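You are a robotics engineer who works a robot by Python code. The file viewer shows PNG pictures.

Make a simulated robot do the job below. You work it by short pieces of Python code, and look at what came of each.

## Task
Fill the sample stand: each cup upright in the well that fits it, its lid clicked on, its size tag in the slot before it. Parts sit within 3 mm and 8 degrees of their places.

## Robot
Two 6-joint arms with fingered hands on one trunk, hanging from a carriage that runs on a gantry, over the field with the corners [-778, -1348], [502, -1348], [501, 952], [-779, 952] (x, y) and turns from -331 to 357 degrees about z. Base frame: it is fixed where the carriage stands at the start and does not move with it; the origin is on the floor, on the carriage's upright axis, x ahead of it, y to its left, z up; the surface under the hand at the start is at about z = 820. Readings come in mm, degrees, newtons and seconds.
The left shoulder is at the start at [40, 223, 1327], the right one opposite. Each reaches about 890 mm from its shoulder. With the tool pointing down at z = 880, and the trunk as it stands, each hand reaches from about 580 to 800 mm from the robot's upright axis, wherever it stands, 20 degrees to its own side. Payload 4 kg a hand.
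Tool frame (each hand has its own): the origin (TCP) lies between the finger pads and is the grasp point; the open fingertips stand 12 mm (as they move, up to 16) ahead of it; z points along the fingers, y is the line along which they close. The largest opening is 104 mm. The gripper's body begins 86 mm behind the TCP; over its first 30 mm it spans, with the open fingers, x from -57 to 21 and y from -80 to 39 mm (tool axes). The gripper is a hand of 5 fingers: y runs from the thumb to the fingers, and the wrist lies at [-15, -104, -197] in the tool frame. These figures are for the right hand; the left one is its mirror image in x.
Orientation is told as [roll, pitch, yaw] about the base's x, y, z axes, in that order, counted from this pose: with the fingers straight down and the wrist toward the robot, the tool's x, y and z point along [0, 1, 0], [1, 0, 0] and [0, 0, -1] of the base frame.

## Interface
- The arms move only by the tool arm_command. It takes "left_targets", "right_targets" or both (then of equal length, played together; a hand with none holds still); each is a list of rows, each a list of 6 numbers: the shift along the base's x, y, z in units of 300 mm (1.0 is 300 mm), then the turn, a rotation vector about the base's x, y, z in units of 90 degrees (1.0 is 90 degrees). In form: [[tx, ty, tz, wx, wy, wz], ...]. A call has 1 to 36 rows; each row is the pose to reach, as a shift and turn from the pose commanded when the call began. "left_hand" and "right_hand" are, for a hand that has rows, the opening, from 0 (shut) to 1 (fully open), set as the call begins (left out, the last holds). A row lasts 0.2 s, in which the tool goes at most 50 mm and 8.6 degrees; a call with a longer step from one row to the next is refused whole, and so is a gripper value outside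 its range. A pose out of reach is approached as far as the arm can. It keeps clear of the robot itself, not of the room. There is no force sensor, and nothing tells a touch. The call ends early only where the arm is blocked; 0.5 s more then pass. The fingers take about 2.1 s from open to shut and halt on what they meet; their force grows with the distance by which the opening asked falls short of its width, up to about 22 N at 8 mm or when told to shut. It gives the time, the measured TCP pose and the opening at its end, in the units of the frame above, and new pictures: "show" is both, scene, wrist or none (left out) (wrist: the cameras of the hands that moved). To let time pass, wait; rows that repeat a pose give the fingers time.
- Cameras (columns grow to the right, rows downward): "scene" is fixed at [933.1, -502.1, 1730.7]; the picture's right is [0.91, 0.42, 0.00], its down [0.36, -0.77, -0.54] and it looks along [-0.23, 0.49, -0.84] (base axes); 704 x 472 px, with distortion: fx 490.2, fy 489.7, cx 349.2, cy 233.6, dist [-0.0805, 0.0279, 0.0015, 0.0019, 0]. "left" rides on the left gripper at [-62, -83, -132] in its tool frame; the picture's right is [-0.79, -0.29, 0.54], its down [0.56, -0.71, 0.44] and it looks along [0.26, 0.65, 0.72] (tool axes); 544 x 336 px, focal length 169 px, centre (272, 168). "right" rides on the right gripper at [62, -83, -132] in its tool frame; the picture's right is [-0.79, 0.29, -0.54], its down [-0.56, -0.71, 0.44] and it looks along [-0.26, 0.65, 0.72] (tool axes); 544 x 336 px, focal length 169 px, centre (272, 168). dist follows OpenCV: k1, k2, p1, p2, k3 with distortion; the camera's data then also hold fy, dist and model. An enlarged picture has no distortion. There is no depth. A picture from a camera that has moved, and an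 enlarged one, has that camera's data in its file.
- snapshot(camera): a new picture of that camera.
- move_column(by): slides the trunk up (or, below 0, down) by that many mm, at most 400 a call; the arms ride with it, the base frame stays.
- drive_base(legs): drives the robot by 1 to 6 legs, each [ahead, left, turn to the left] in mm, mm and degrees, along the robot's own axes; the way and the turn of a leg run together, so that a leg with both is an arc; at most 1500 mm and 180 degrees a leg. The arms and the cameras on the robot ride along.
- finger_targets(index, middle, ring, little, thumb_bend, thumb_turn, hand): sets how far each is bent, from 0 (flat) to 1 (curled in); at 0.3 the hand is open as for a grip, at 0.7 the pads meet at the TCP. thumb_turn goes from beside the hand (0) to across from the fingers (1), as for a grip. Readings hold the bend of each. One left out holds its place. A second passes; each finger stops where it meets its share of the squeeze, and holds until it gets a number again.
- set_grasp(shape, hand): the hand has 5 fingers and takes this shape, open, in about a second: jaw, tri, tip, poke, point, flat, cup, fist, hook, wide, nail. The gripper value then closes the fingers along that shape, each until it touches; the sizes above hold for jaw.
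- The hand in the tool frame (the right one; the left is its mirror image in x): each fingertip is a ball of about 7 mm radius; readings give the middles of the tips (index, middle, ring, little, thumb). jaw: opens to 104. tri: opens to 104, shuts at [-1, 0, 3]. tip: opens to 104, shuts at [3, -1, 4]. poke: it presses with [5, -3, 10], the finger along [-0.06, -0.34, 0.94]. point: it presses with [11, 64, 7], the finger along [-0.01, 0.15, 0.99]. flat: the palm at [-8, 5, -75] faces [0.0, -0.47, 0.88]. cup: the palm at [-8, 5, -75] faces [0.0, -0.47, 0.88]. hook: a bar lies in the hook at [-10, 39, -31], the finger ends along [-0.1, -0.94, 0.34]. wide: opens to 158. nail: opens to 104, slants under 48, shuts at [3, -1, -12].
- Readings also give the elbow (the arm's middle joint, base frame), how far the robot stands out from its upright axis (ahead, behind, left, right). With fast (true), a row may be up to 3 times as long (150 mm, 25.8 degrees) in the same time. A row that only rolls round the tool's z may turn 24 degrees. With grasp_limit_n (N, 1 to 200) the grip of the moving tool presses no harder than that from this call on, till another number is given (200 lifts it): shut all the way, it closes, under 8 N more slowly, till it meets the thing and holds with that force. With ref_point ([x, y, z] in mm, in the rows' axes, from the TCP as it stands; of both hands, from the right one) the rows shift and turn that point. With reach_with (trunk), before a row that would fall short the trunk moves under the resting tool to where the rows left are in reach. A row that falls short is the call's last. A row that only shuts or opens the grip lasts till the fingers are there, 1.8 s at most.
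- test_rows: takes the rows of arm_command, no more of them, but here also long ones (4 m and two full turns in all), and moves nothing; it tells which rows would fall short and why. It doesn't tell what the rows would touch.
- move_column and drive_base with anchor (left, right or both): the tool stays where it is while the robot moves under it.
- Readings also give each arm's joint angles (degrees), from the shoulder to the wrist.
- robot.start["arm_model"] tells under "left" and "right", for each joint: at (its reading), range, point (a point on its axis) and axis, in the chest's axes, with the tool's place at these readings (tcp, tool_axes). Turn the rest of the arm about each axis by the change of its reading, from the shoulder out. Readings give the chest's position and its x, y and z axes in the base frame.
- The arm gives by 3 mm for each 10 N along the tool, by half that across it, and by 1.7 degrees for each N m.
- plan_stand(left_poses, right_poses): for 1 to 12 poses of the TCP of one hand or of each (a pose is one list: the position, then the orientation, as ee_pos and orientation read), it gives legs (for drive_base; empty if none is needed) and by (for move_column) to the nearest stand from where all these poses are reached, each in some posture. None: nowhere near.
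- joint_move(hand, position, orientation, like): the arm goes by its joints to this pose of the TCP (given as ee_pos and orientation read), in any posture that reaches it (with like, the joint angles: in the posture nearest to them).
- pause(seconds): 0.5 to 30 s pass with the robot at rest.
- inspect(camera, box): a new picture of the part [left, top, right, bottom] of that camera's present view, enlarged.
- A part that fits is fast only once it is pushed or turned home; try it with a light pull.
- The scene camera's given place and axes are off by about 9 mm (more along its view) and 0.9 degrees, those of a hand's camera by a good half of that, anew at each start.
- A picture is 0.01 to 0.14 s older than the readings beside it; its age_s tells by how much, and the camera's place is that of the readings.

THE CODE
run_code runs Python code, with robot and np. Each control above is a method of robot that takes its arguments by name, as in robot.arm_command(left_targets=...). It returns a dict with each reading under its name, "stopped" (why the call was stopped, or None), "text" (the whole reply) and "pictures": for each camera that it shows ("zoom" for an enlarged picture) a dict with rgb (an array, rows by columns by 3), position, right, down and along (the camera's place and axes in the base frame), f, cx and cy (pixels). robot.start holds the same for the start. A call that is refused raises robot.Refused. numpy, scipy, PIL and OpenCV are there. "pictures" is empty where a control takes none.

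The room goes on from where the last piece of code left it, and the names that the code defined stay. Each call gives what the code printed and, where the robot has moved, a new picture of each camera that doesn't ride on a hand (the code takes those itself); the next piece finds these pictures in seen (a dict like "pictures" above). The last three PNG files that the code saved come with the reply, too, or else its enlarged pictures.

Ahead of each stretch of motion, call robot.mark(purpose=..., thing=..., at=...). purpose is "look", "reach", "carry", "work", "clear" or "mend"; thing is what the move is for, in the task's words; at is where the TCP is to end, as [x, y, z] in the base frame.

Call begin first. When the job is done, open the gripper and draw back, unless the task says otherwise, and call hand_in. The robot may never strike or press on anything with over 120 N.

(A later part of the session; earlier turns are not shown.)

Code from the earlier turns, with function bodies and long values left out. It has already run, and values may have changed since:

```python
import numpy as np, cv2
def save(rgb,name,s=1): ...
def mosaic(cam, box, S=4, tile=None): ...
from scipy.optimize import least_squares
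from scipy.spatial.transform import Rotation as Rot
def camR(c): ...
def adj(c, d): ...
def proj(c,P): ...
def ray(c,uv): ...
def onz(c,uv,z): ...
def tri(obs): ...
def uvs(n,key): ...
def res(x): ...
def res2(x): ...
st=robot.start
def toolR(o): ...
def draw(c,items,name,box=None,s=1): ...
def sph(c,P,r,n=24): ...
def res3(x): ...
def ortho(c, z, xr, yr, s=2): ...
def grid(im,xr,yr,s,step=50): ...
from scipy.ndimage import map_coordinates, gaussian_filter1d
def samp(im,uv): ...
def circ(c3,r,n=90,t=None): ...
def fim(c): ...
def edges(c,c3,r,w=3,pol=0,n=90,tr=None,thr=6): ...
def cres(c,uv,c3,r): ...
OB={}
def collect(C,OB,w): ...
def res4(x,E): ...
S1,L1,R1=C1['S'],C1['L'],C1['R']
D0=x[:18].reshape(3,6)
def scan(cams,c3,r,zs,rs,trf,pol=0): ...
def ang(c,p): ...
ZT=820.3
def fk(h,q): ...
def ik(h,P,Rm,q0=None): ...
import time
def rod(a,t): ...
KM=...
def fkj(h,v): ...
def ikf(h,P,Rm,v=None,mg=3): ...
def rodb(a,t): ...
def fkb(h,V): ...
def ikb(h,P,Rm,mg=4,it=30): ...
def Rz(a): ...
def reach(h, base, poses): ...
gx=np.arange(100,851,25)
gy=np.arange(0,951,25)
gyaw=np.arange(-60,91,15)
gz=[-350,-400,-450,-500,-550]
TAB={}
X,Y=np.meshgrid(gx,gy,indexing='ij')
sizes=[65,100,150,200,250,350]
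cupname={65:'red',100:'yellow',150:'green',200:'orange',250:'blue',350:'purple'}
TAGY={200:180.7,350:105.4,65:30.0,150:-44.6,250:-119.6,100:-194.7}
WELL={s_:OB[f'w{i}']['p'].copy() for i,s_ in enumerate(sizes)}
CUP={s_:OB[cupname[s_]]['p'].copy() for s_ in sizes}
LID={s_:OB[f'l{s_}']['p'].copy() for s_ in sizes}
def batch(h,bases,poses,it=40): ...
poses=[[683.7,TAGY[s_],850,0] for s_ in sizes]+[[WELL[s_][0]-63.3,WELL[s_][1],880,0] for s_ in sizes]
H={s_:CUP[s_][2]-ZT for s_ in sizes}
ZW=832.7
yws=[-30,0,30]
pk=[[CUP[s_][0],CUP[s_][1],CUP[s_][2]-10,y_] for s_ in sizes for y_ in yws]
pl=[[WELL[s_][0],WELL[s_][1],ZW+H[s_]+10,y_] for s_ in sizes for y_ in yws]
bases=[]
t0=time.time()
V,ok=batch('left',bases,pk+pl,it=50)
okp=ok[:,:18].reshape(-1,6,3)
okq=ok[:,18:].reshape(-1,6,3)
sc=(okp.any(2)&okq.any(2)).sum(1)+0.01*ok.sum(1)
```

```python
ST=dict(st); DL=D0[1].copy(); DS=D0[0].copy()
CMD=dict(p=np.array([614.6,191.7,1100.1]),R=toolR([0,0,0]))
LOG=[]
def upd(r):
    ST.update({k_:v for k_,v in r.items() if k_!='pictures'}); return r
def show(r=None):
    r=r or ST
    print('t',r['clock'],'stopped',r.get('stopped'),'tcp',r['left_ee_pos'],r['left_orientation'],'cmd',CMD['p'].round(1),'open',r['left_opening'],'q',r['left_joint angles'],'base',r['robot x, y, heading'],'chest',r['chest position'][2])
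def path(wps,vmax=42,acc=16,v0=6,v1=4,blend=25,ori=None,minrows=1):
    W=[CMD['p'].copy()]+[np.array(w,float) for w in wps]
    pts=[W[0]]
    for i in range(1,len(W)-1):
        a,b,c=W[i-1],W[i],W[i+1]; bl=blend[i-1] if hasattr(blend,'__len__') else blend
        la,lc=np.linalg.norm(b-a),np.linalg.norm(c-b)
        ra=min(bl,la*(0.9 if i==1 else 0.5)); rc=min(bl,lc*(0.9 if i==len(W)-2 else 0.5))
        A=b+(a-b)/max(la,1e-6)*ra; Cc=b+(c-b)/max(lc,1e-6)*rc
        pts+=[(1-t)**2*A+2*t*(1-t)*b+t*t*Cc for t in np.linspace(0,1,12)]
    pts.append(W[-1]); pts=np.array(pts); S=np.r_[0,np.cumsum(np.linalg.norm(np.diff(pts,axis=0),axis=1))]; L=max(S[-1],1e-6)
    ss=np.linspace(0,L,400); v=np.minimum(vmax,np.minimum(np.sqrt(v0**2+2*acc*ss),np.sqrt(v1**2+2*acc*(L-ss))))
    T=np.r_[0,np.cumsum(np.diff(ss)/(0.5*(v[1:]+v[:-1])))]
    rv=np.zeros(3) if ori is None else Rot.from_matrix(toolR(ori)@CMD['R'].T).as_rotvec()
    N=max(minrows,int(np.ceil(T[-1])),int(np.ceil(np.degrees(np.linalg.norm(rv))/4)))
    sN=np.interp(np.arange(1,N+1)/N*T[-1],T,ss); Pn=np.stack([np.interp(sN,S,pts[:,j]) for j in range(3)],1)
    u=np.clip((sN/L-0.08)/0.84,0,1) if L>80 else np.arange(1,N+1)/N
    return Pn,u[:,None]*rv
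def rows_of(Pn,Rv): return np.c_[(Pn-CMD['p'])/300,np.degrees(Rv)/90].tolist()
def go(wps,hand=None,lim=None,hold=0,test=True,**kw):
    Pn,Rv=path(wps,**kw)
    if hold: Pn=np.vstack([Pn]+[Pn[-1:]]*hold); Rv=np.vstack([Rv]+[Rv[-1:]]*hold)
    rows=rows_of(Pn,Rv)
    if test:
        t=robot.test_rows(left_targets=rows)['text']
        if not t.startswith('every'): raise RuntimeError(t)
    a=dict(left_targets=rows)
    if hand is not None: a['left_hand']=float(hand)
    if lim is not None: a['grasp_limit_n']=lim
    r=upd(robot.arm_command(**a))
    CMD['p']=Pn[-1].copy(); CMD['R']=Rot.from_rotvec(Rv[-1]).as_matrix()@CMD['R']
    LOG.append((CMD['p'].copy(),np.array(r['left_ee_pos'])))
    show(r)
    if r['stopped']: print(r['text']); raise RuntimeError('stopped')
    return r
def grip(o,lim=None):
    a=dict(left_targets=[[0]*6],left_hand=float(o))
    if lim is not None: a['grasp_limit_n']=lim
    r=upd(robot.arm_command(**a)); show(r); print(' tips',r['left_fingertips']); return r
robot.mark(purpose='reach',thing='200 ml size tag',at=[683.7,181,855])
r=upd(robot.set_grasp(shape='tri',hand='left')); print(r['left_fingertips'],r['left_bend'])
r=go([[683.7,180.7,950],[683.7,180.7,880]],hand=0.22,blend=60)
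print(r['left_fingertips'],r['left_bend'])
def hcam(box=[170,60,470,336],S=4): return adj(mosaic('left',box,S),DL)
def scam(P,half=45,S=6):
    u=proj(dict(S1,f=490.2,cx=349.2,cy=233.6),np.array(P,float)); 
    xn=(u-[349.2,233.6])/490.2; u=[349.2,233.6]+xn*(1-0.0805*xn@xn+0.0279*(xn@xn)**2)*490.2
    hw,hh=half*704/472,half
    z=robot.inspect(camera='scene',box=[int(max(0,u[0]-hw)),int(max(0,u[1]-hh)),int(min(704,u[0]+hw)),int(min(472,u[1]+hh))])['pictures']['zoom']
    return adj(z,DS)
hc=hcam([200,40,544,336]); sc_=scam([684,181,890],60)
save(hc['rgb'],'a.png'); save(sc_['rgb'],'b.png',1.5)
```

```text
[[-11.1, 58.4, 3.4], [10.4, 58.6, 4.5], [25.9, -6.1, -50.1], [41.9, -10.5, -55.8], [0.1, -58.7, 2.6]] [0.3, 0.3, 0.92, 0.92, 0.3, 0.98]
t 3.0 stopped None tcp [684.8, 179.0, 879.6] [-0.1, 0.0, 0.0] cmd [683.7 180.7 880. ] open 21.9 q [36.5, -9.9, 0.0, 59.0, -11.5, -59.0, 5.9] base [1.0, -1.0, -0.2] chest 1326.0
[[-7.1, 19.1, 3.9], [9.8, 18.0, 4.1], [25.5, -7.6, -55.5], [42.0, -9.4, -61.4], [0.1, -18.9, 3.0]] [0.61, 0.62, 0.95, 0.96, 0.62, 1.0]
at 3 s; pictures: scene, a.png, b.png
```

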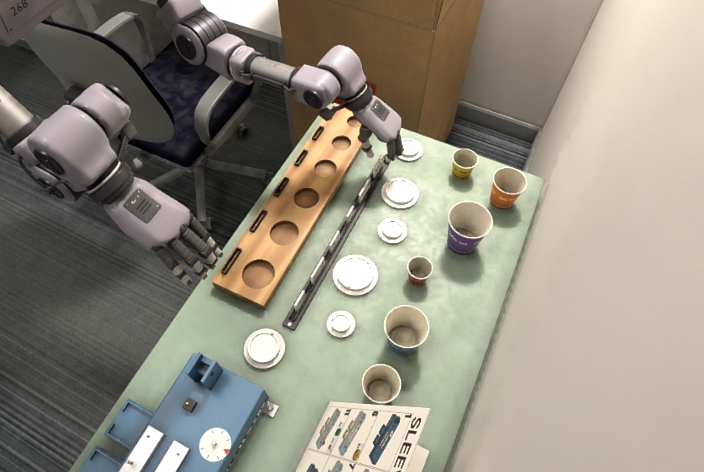

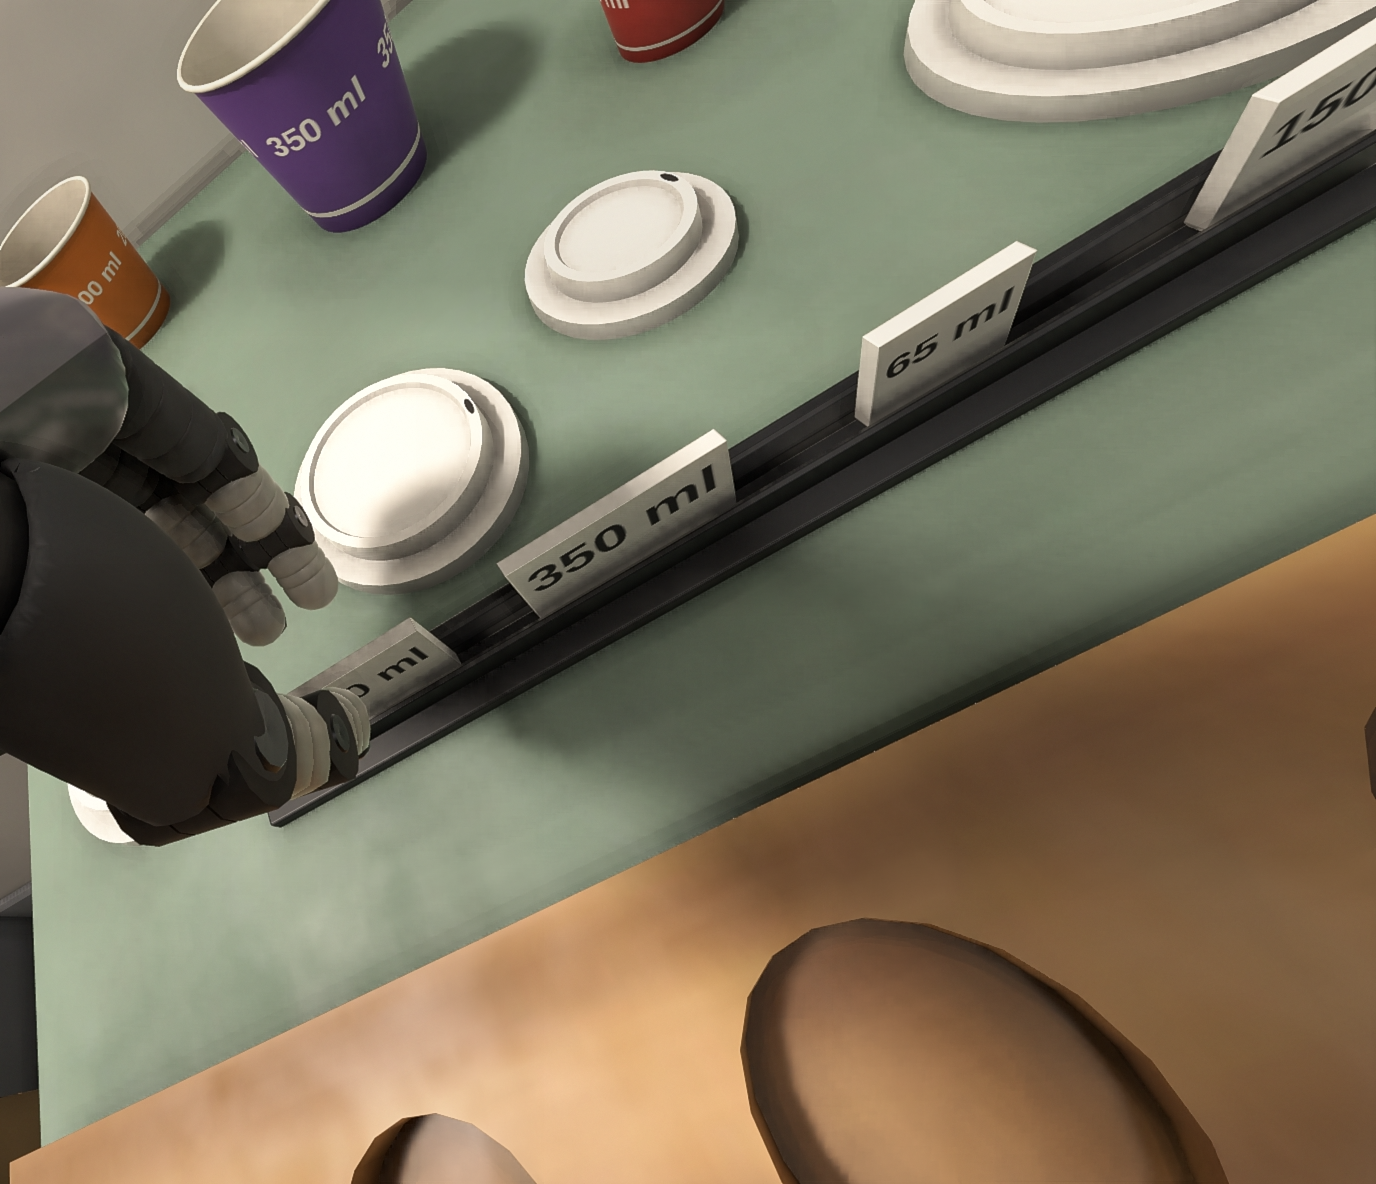

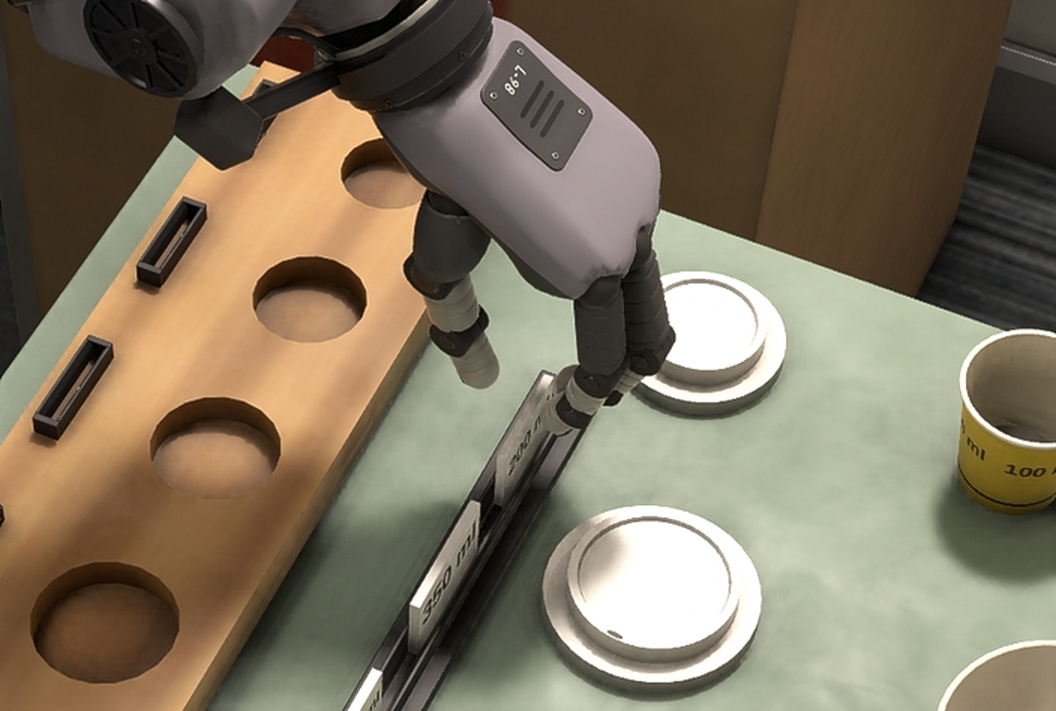

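```python
TW={65:30,100:35,150:40,200:45,250:50,350:55}; TTOP=859.2; TH=35.5
def seg(a,b,n=12,trim=0.08):
    a,b=np.array(a,float),np.array(b,float); t=np.linspace(trim,1-trim,n)[:,None]; d=(b-a)/np.linalg.norm(b-a)
    return a+t*(b-a),np.tile(d,(n,1))
def arc(c3,r,t0=0,t1=2*np.pi,n=40):
    t=np.linspace(t0,t1,n,endpoint=False); return circ(c3,r,t=t),np.stack([-np.sin(t),np.cos(t),0*t],1)
def cat(L): return np.vstack([a for a,b in L]),np.vstack([b for a,b in L])
def tagtop(c3,w):
    x_,y_,z_=c3; A=[[x_-2,y_-w/2,z_],[x_-2,y_+w/2,z_],[x_+2,y_+w/2,z_],[x_+2,y_-w/2,z_]]
    return cat([seg(A[0],A[1]),seg(A[1],A[2],3,.25),seg(A[2],A[3]),seg(A[3],A[0],3,.25)])
def match(c,P,T,wpx,thr=4):
    u=proj(c,P); t=proj(c,P+T*0.5)-u; t/=np.linalg.norm(t,axis=1,keepdims=True); nrm=np.c_[-t[:,1],t[:,0]]
    o=np.arange(-wpx,wpx+.01,0.25); I=0
    for dt in (-1.5,0,1.5): I=I+samp(fim(c),u[:,None]+o[None,:,None]*nrm[:,None]+dt*t[:,None])/3
    g=np.linalg.norm(gaussian_filter1d(I,2,axis=1,order=1,mode='nearest'),axis=-1)*4/1.73
    ok=~np.isnan(g).any(1)&(((P-c['position'])@c['along'])>20); g=np.nan_to_num(g); j=g.argmax(1); ok&=(j>1)&(j<len(o)-2)&(g.max(1)>thr)
    return u+o[j][:,None]*nrm,nrm,ok
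def movecam(c,d):
    # d: shift in base axes, rotation (deg, base axes) about the camera's centre
    o=dict(c); o['position']=c['position']+d[:3]; Q=Rot.from_rotvec(np.radians(d[3:6])).as_matrix()
    o['right'],o['down'],o['along']=camR(c)@Q.T; return o
def localize(c,model,ws=(14,8,4,3),sp=2.0,sr=0.3,verbose=True):
    fim(c); P,T=model; d=np.zeros(6)
    for w in ws:
        cc=movecam(c,d); q,nrm,ok=match(cc,P,T,w)
        def f(d): 
            e=((proj(movecam(c,d),P[ok])-q[ok])*nrm[ok]).sum(1)/max(w/4,0.8); return np.r_[np.sign(e)*np.sqrt(np.log1p(e*e)),d[:3]/sp,d[3:]/sr]
        d=least_squares(f,d).x
    e=((proj(movecam(c,d),P[ok])-q[ok])*nrm[ok]).sum(1)
    if verbose: print('localize d',d,'n',ok.sum(),'of',len(P),'med px',np.median(np.abs(e)).round(2))
    return movecam(c,d),d
def lidmodel(c,p):
    a=ang(c,p); return cat([arc(p[:3],p[3],a+0.9,a+2*np.pi-0.9,30)])
def tipsw(): return np.array(ST['left_ee_pos'])+np.array(ST['left_fingertips'])@toolR(ST['left_orientation']).T
mod=cat([tagtop([683.9,TAGY[s_],TTOP],TW[s_]) for s_ in sizes]+[arc(WELL[s_][:3],WELL[s_][3]) for s_ in sizes]+[lidmodel(hc,LID[s_]) for s_ in (100,250,350)]+[arc(CUP[s_][:3],CUP[s_][3]) for s_ in (350,200)])
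hc2,d=localize(hc,mod)
draw(hc2,[mod[0]],'a.png'); 
a=draw(hc,[mod[0]]+[sph(hc,P,7) for P in tipsw()[[0,1,4]]],None,[100,400,800,850],1.5)
b=draw(sc_,[mod[0]]+[sph(sc_,P,7) for P in tipsw()[[0,1,4]]],None,[200,150,550,400],3)
save(np.vstack([a,b]),'b.png')
```

```text
localize d [-1.83 -0.74 -1.17  0.02  0.01  0.03] n 251 of 590 med px 0.42
at 3 s; pictures: a.png, b.png
```

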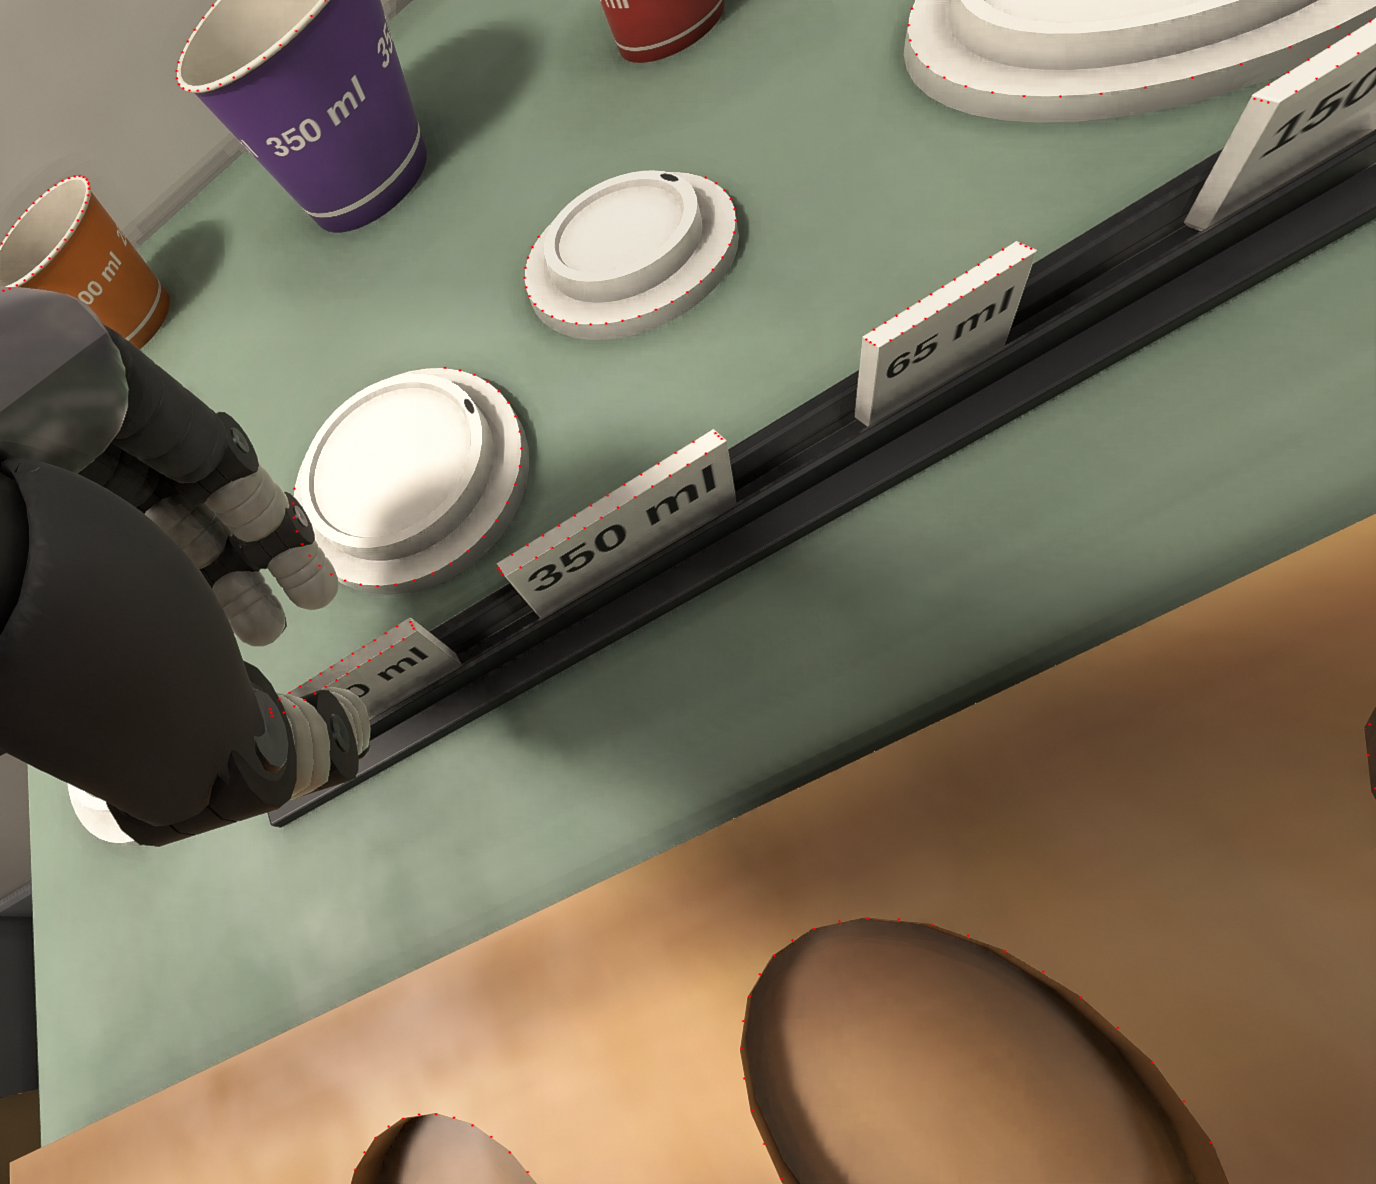

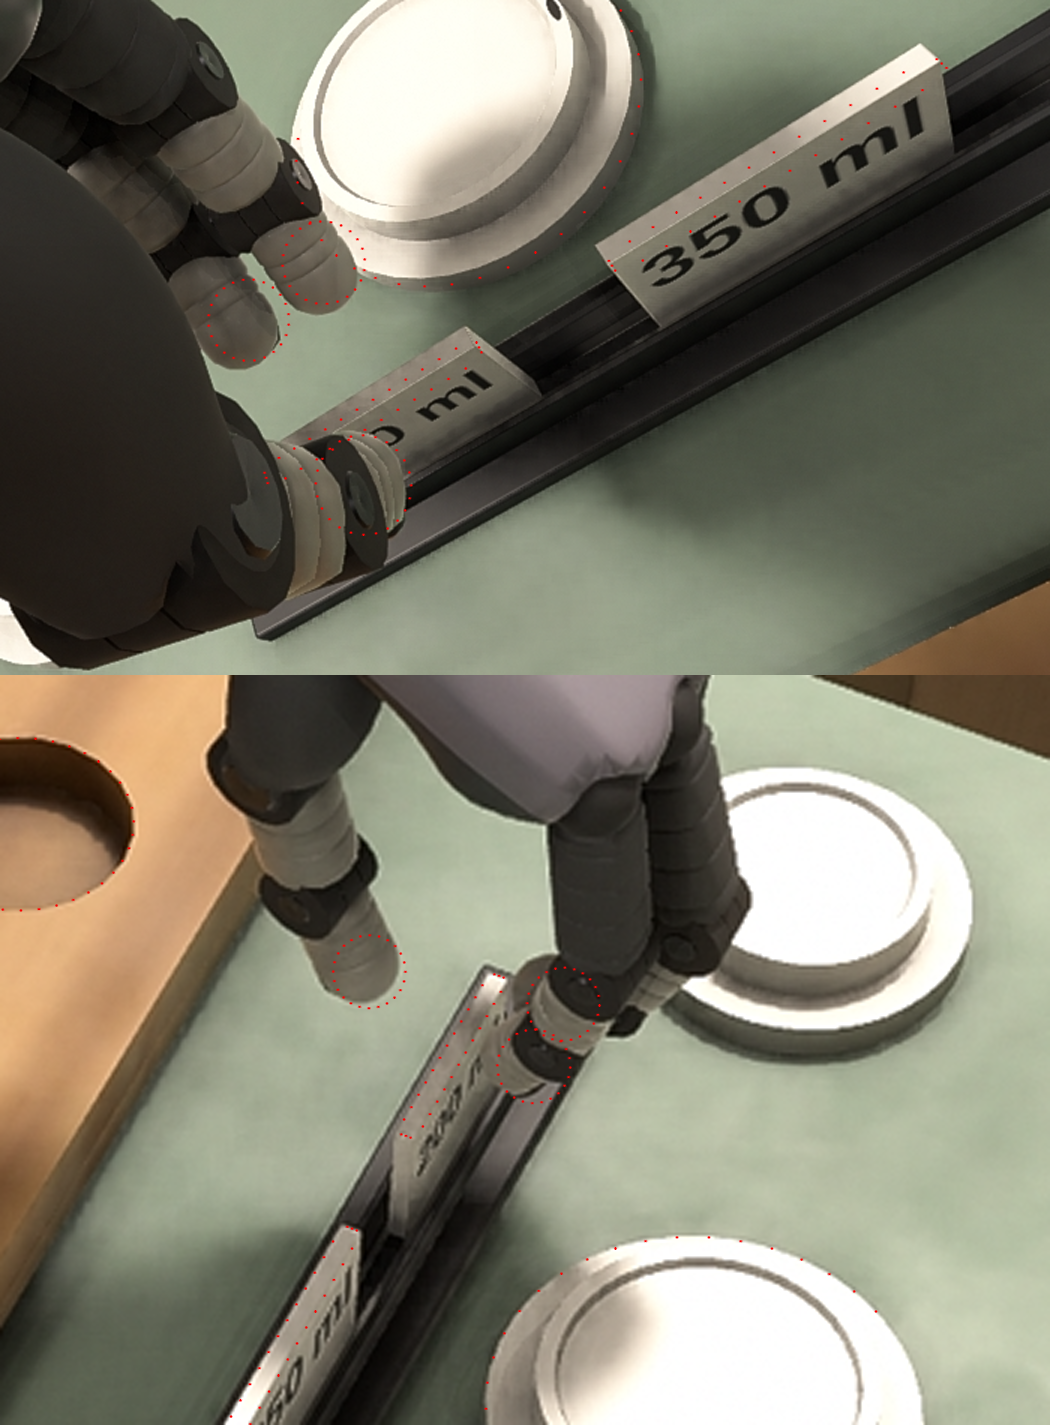

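```python
OFF=np.array([-0.7,-2.4,-1.6])   # actual (model frame) minus commanded
go([np.array([684.2,180.2,853.5])-OFF],vmax=20,acc=10)
grip(0,lim=10)
hcA=hcam([200,110,400,260],5); 
robot.mark(purpose='carry',thing='200 ml size tag',at=[514,28,877])
p=CMD['p'].copy()
go([p+[0,0,25],p+[-25,0,52]],vmax=25,acc=8,blend=15)
print(ST['left_fingertips'])
hc=hcam([200,110,400,260],5); sc_=scam(CMD['p']-[0,0,10],40)
save(hcA['rgb'],'c.png'); save(hc['rgb'],'a.png'); save(sc_['rgb'],'b.png',1.5)
```

```text
t 4.1 stopped None tcp [684.1, 183.0, 855.0] [-0.1, 0.0, 0.0] cmd [684.9 182.6 855.1] open 21.4 q [36.6, -9.2, 0.0, 54.0, -11.3, -54.2, 6.6] base [1.0, -1.0, -0.2] chest 1326.0
t 5.4 stopped None tcp [684.6, 182.9, 855.5] [-0.1, 0.0, 0.0] cmd [684.9 182.6 855.1] open 0.2 q [36.7, -9.2, 0.0, 54.1, -11.4, -54.2, 6.6] base [1.0, -1.0, -0.2] chest 1326.0
 tips [[-6.1, 6.1, 5.5], [9.8, 5.6, 3.8], [26.4, -7.1, -56.7], [41.9, -9.7, -63.6], [-0.4, -9.2, 2.6]]
t 6.9 stopped None tcp [660.0, 182.2, 907.8] [-0.1, -0.1, 0.0] cmd [659.9 182.6 907.1] open 0.2 q [32.3, -10.8, 0.0, 71.3, -11.8, -66.9, 3.8] base [1.0, -1.0, -0.2] chest 1326.0
[[-6.1, 6.1, 5.5], [10.1, 5.9, 2.9], [26.8, -5.4, -64.9], [43.2, -6.5, -69.7], [0.3, -7.9, 2.7]]
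at 7 s; pictures: scene, c.png, a.png, b.png
```

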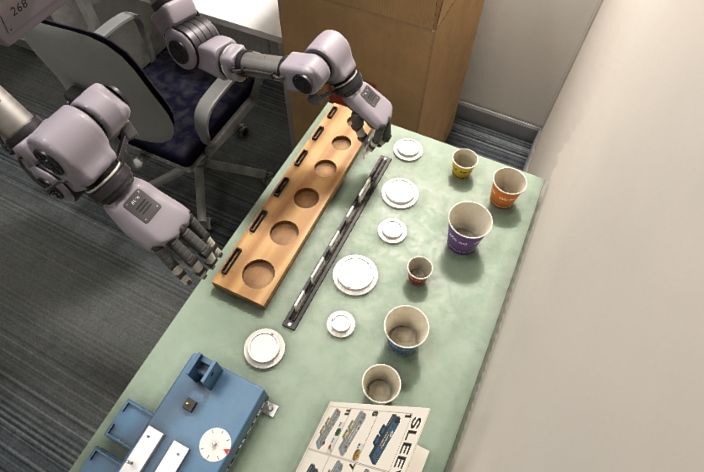

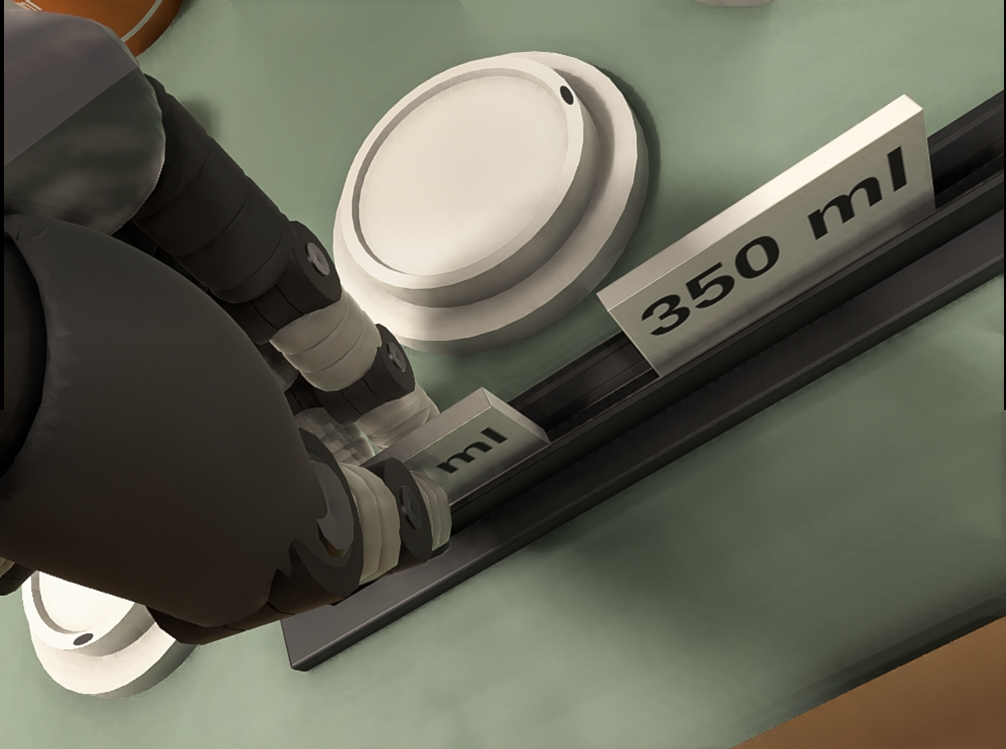

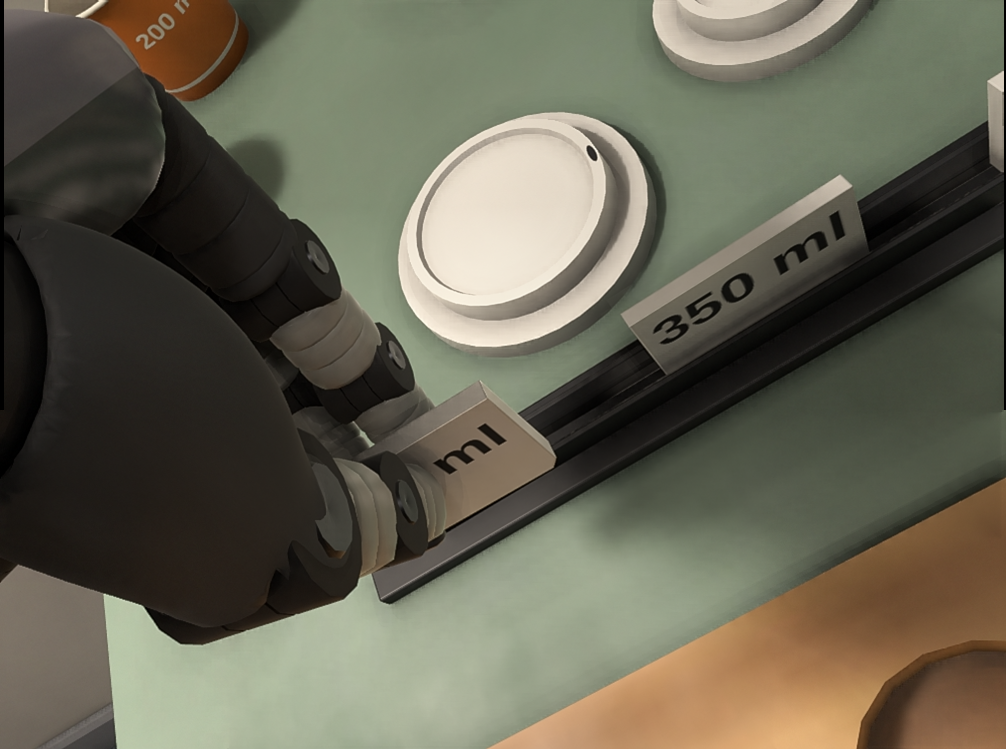

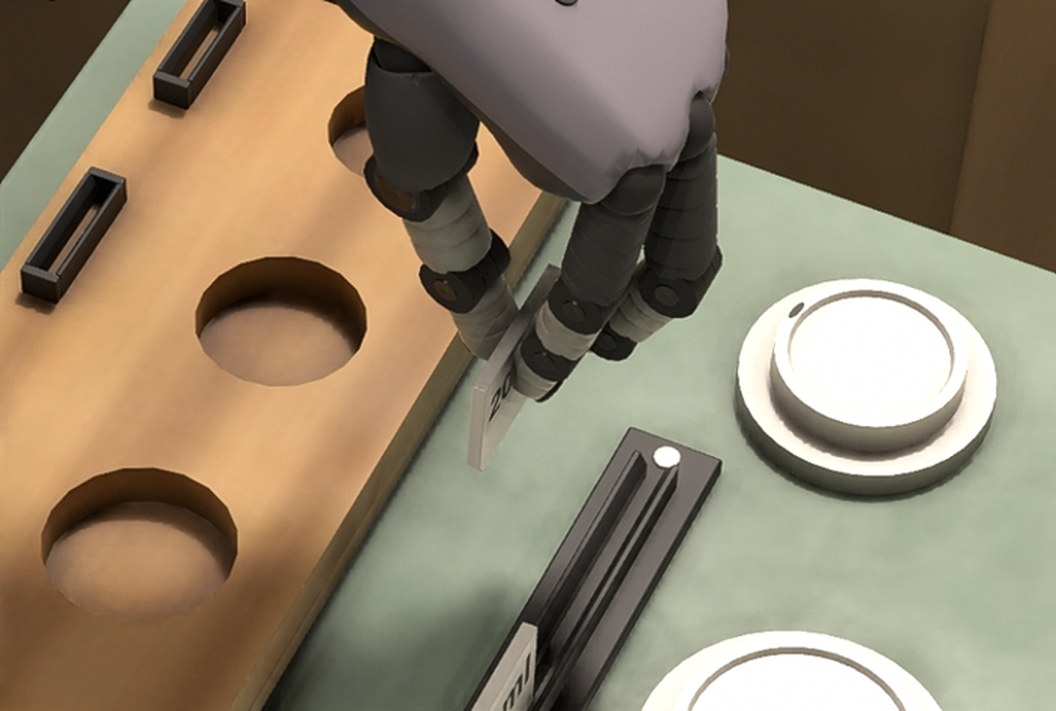

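```python
mod=cat([tagtop([683.9,TAGY[s_],TTOP],TW[s_]) for s_ in sizes if s_!=200]+[arc(WELL[s_][:3],WELL[s_][3]) for s_ in sizes]+[lidmodel(hc,LID[s_]) for s_ in (100,250,350)])
hcb=hcam([200,40,544,336]); hcb2,d=localize(hcb,mod); hc2=movecam(hc,d)
for nme,a,b in [('trb',(480,381),(484,393)),('trf',(487,396),(471,387)),('brf',(555,466),(469,464)),('brb',(556,456),(481,470))]:
    obs=[(hc2,a),(sc_,np.array(b)/1.5)]; P=tri(obs); print(nme,P,[proj(c,P)-u for c,u in obs])
print('tcp',np.array(ST['left_ee_pos'])+d[:3],'off',np.array(ST['left_ee_pos'])+d[:3]-CMD['p'])
# slot model: outer top rectangle
ax=WELL[65][:2]-WELL[350][:2]; ax/=np.linalg.norm(ax); SY=np.degrees(np.arctan2(-ax[0],ax[1])); print('stand yaw',SY)
def rect(c3,lx,ly,yaw,n=(3,12),sides=(0,1,2,3)):
    Q=Rz(yaw); A=[np.array(c3)+Q@[sx*lx/2,sy*ly/2,0] for sx,sy in ((-1,-1),(-1,1),(1,1),(1,-1))]
    L=[seg(A[0],A[1],n[1]),seg(A[1],A[2],n[0],.25),seg(A[2],A[3],n[1]),seg(A[3],A[0],n[0],.25)]
    return cat([L[i] for i in sides])
SLOT={s_:np.r_[WELL[s_][:2],855.4]+Rz(SY)@[-63.5,0,0] for s_ in sizes}
items=[rect(SLOT[s_],11,TW[s_]+7.8,SY)[0] for s_ in sizes]+[rect(SLOT[s_],8.5,TW[s_]+2.6,SY)[0] for s_ in sizes]
a=draw(L1,items,None,[850,1180,1480,1480],2.5); b=draw(R1,items,None,[250,860,880,1190],2.5)
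save(np.vstack([a,b]),'a.png')
```

```text
localize d [-1.85  0.09 -1.88 -0.06  0.01 -0.08] n 280 of 480 med px 0.47
trb [658.62 156.77 910.99] [array([1.29, 0.13]), array([ 0.44, -0.42])]
trf [655.03 156.73 911.48] [array([1.16, 0.13]), array([ 0.39, -0.37])]
brf [653.59 159.34 877.99] [array([-2.12, -0.39]), array([-0.88,  0.66])]
brb [656.48 159.1  876.68] [array([-5.8 , -1.05]), array([-2.44,  1.82])]
tcp [658.15 182.29 905.92] off [-1.75 -0.31 -1.18]
stand yaw 0.5405662509724222
at 7 s; pictures: a.png
```

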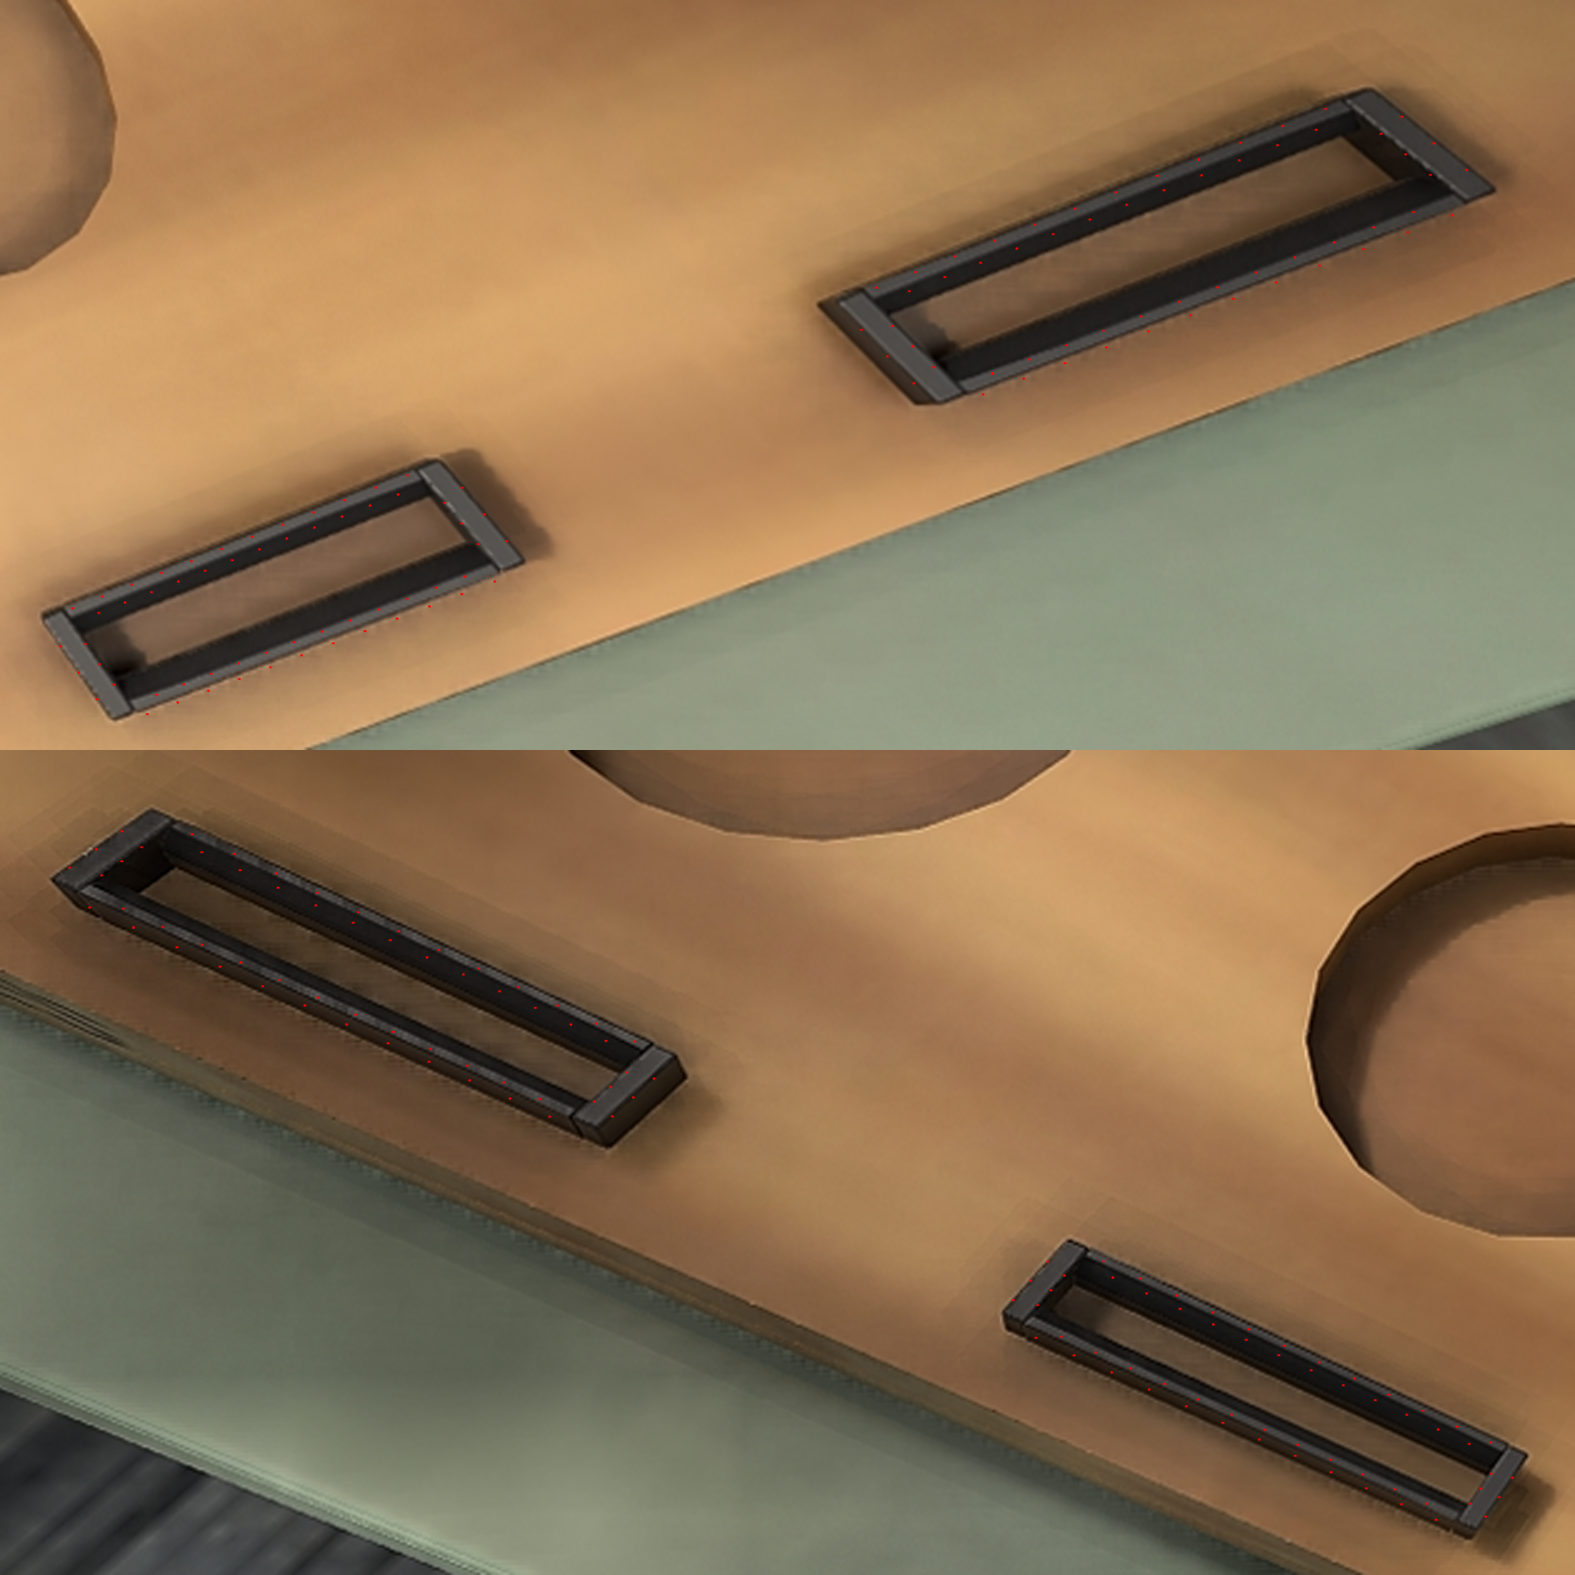

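```python
def tagedges(w,h,which):
    t=2; r=-w/2; T,B=h/2,-h/2
    if which=='H':
        L=[seg([t,r,T],[t,-5,T],8),seg([-t,r,T],[-t,-5,T],8),seg([-t,r,T],[t,r,T],3,.25),seg([-t,r,T],[-t,r,B],10),seg([t,r,T],[t,r,B],10),seg([-t,r,B],[-t,min(r+28,5),B],10)]
    else:
        L=[seg([-t,r,T],[-t,-r,T],14),seg([t,r,T],[t,-8,T],5),seg([-t,r,T],[t,r,T],2,.3),seg([-t,-r,T],[t,-r,T],2,.3),seg([-t,r,T],[-t,r,B],10),seg([t,r,T],[t,r,B],8),seg([-t,r,B],[t,r,B],3,.3),seg([t,r,B],[t,r+20,B],6)]
    return cat(L)
def tpose(v,P): return P@Rot.from_rotvec(np.radians(v[3:6])).as_matrix().T+v[:3]
def fit_tag(cams,w,v0,h=None,ws=(2.0,1.2,0.8,0.6)):
    v=np.array(v0,float); v=np.r_[v[:6],TH if h is None else h]; vp=v.copy()
    for wmm in ws:
        M=[]
        for key,c in cams.items():
            fim(c); P,T=tagedges(w,v[6],key); pxmm=c['f']/np.linalg.norm(v[:3]-c['position'])
            q,nrm,ok=match(c,tpose(v,P),tpose(np.r_[0,0,0,v[3:6]],T),max(wmm*pxmm,2.0),2.5); M.append((key,c,q,nrm,ok,pxmm))
        def f(v):
            r=[]
            for key,c,q,nrm,ok,pxmm in M:
                e=((proj(c,tpose(v,tagedges(w,v[6],key)[0]))-q)*nrm).sum(1)[ok]/pxmm/(wmm/4); r+=list(np.sign(e)*np.sqrt(np.log1p(e*e)))
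            return np.r_[r,(v[:3]-vp[:3])/2,(v[3:6]-vp[3:6])/4,(v[6]-vp[6])/(2 if h is None else 0.01)]
        v=least_squares(f,v).x
    return v
def showtag(cams,w,v,extra=[],name='a.png'):
    ims=[]
    for key,c in cams.items():
        u=proj(c,v[:3]); pxmm=c['f']/np.linalg.norm(v[:3]-c['position']); hw=int(45*pxmm)
        cc=dict(c); pad=hw+2; cc['rgb']=cv2.copyMakeBorder(c['rgb'],pad,pad,pad,pad,0); cc['cx']=c['cx']+pad; cc['cy']=c['cy']+pad; u=(u+pad).astype(int)
        im=draw(cc,[tpose(v,tagedges(w,v[6],key)[0])]+extra,None,[u[0]-hw,u[1]-hw,u[0]+hw,u[1]+hw],800/(2*hw)); ims.append(cv2.resize(im,(800,800)))
    save(np.hstack(ims),name)
cams=dict(H=hc2,S=sc_)
v=fit_tag(cams,45,[656,180.5,894,3,2,0]); print(v); showtag(cams,45,v)
tcp=np.array(ST['left_ee_pos'])+d[:3]; print('rel',v[:3]-tcp)
```

```text
[656.62 179.75 894.48   1.03   1.71  -0.83  34.65]
rel [ -1.52  -2.54 -11.45]
at 7 s; pictures: a.png
```

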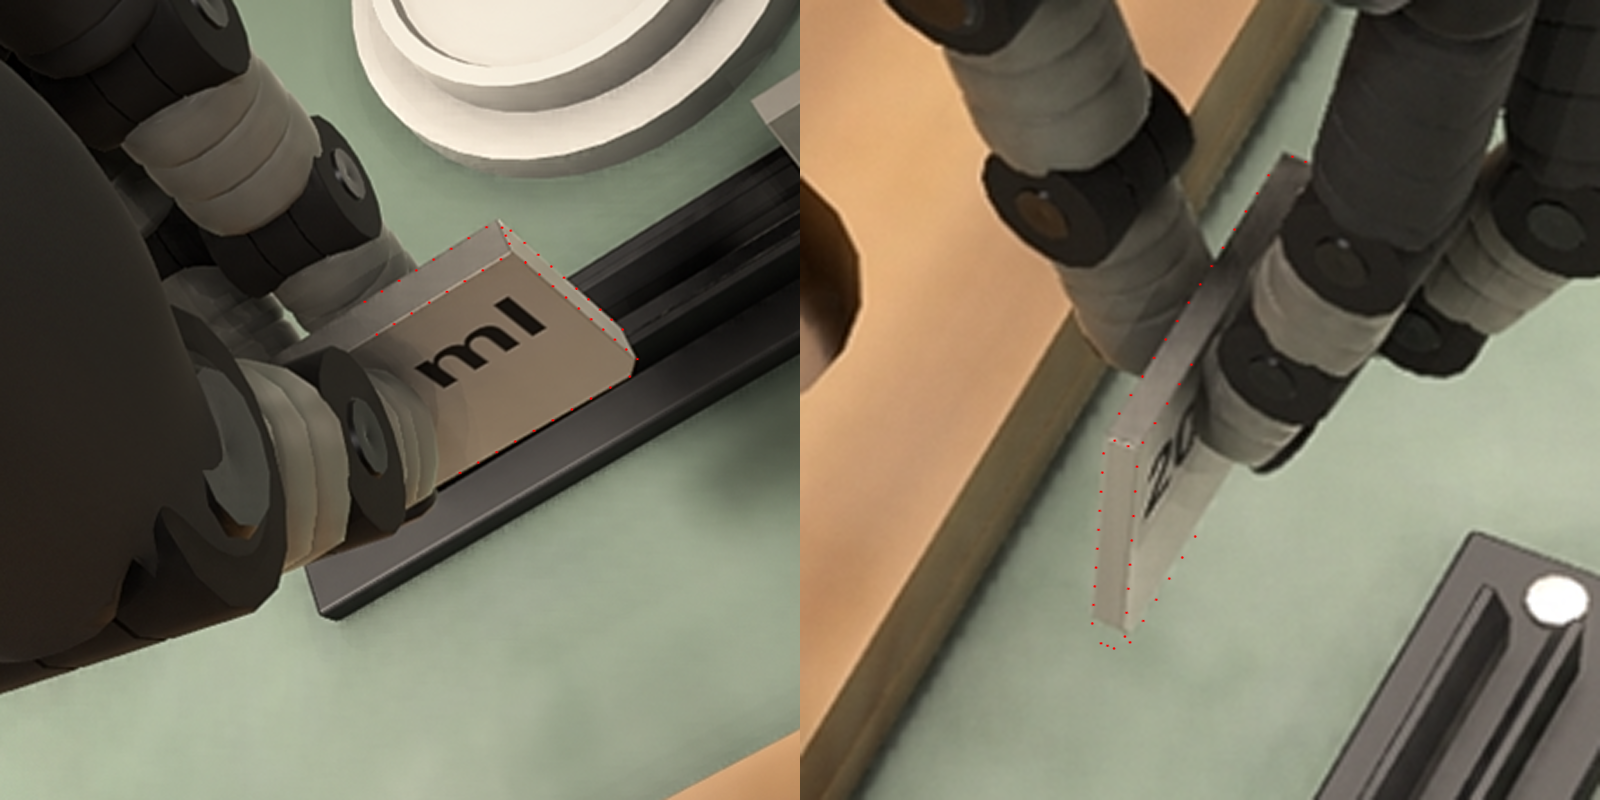

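```python
for h0 in (33,30,32):
    TH=h0; v=fit_tag(cams,45,[656.6,179.8,911.5-h0/2,0,2,-0.8]); print(v)
showtag(cams,45,v); print('rel',v[:3]-tcp)
```

```text
[656.57 179.74 894.58   0.95   1.89  -0.76  34.43]
[656.65 179.74 894.43   0.99   1.61  -0.91  34.76]
[656.6  179.74 894.52   0.96   1.78  -0.82  34.55]
rel [ -1.54  -2.55 -11.41]
at 7 s; pictures: a.png
```

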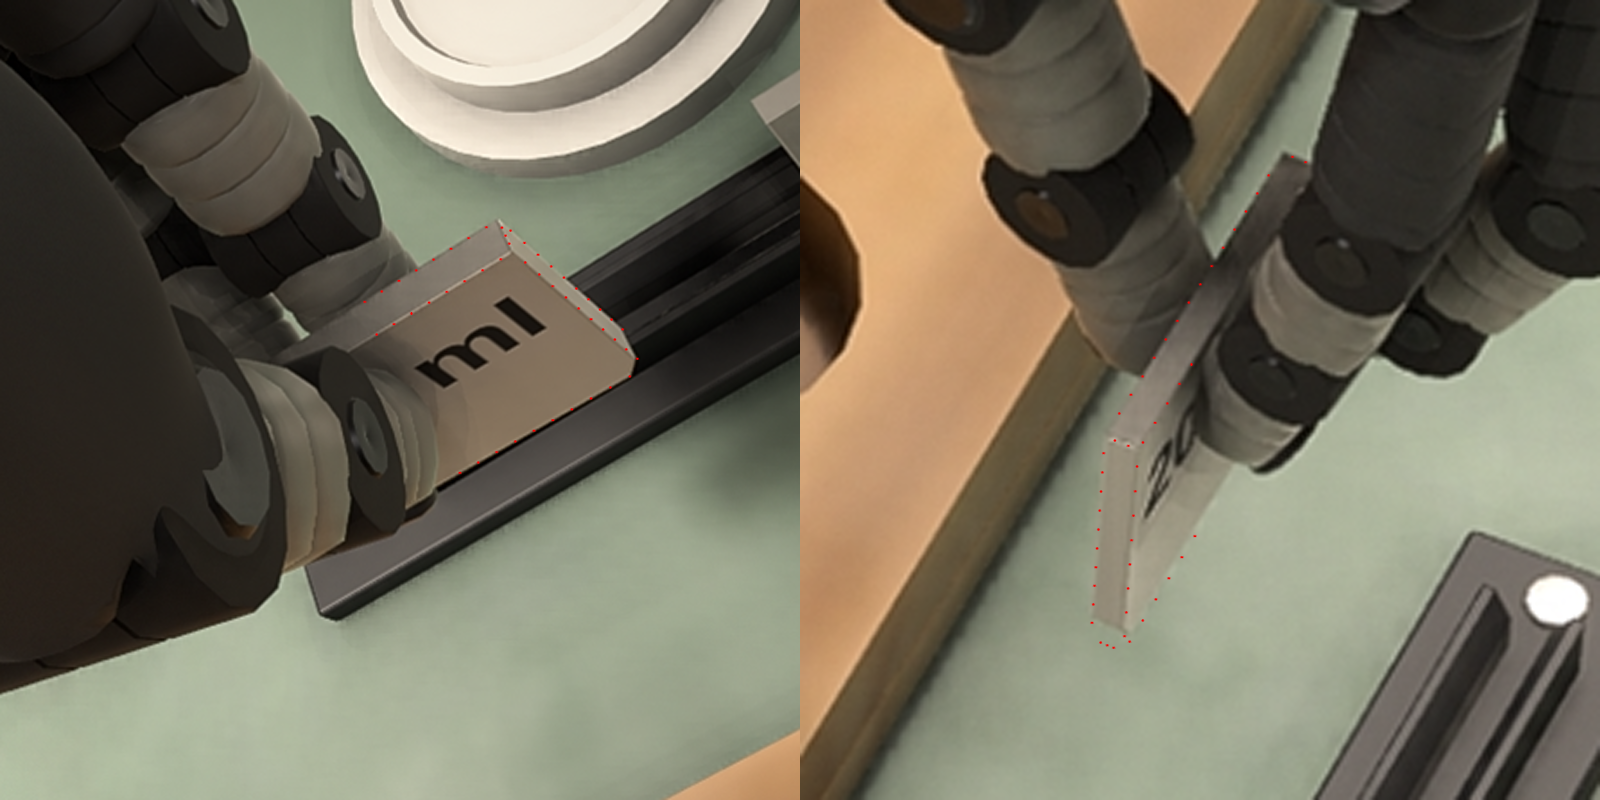

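```python
z=robot.inspect(camera='left',box=[275,180,325,220])['pictures']['zoom']; a=cv2.resize(z['rgb'],None,fx=2,fy=2,interpolation=cv2.INTER_CUBIC)
z2=scam(v[:3]+[0,-10,0],16); b=cv2.resize(z2['rgb'],None,fx=1.5,fy=1.5,interpolation=cv2.INTER_CUBIC)
print(z['f'],z2['f'])
save(a,'a.png'); save(b,'b.png')
```

```text
1419.4 7163.6
at 7 s; pictures: a.png, b.png
```

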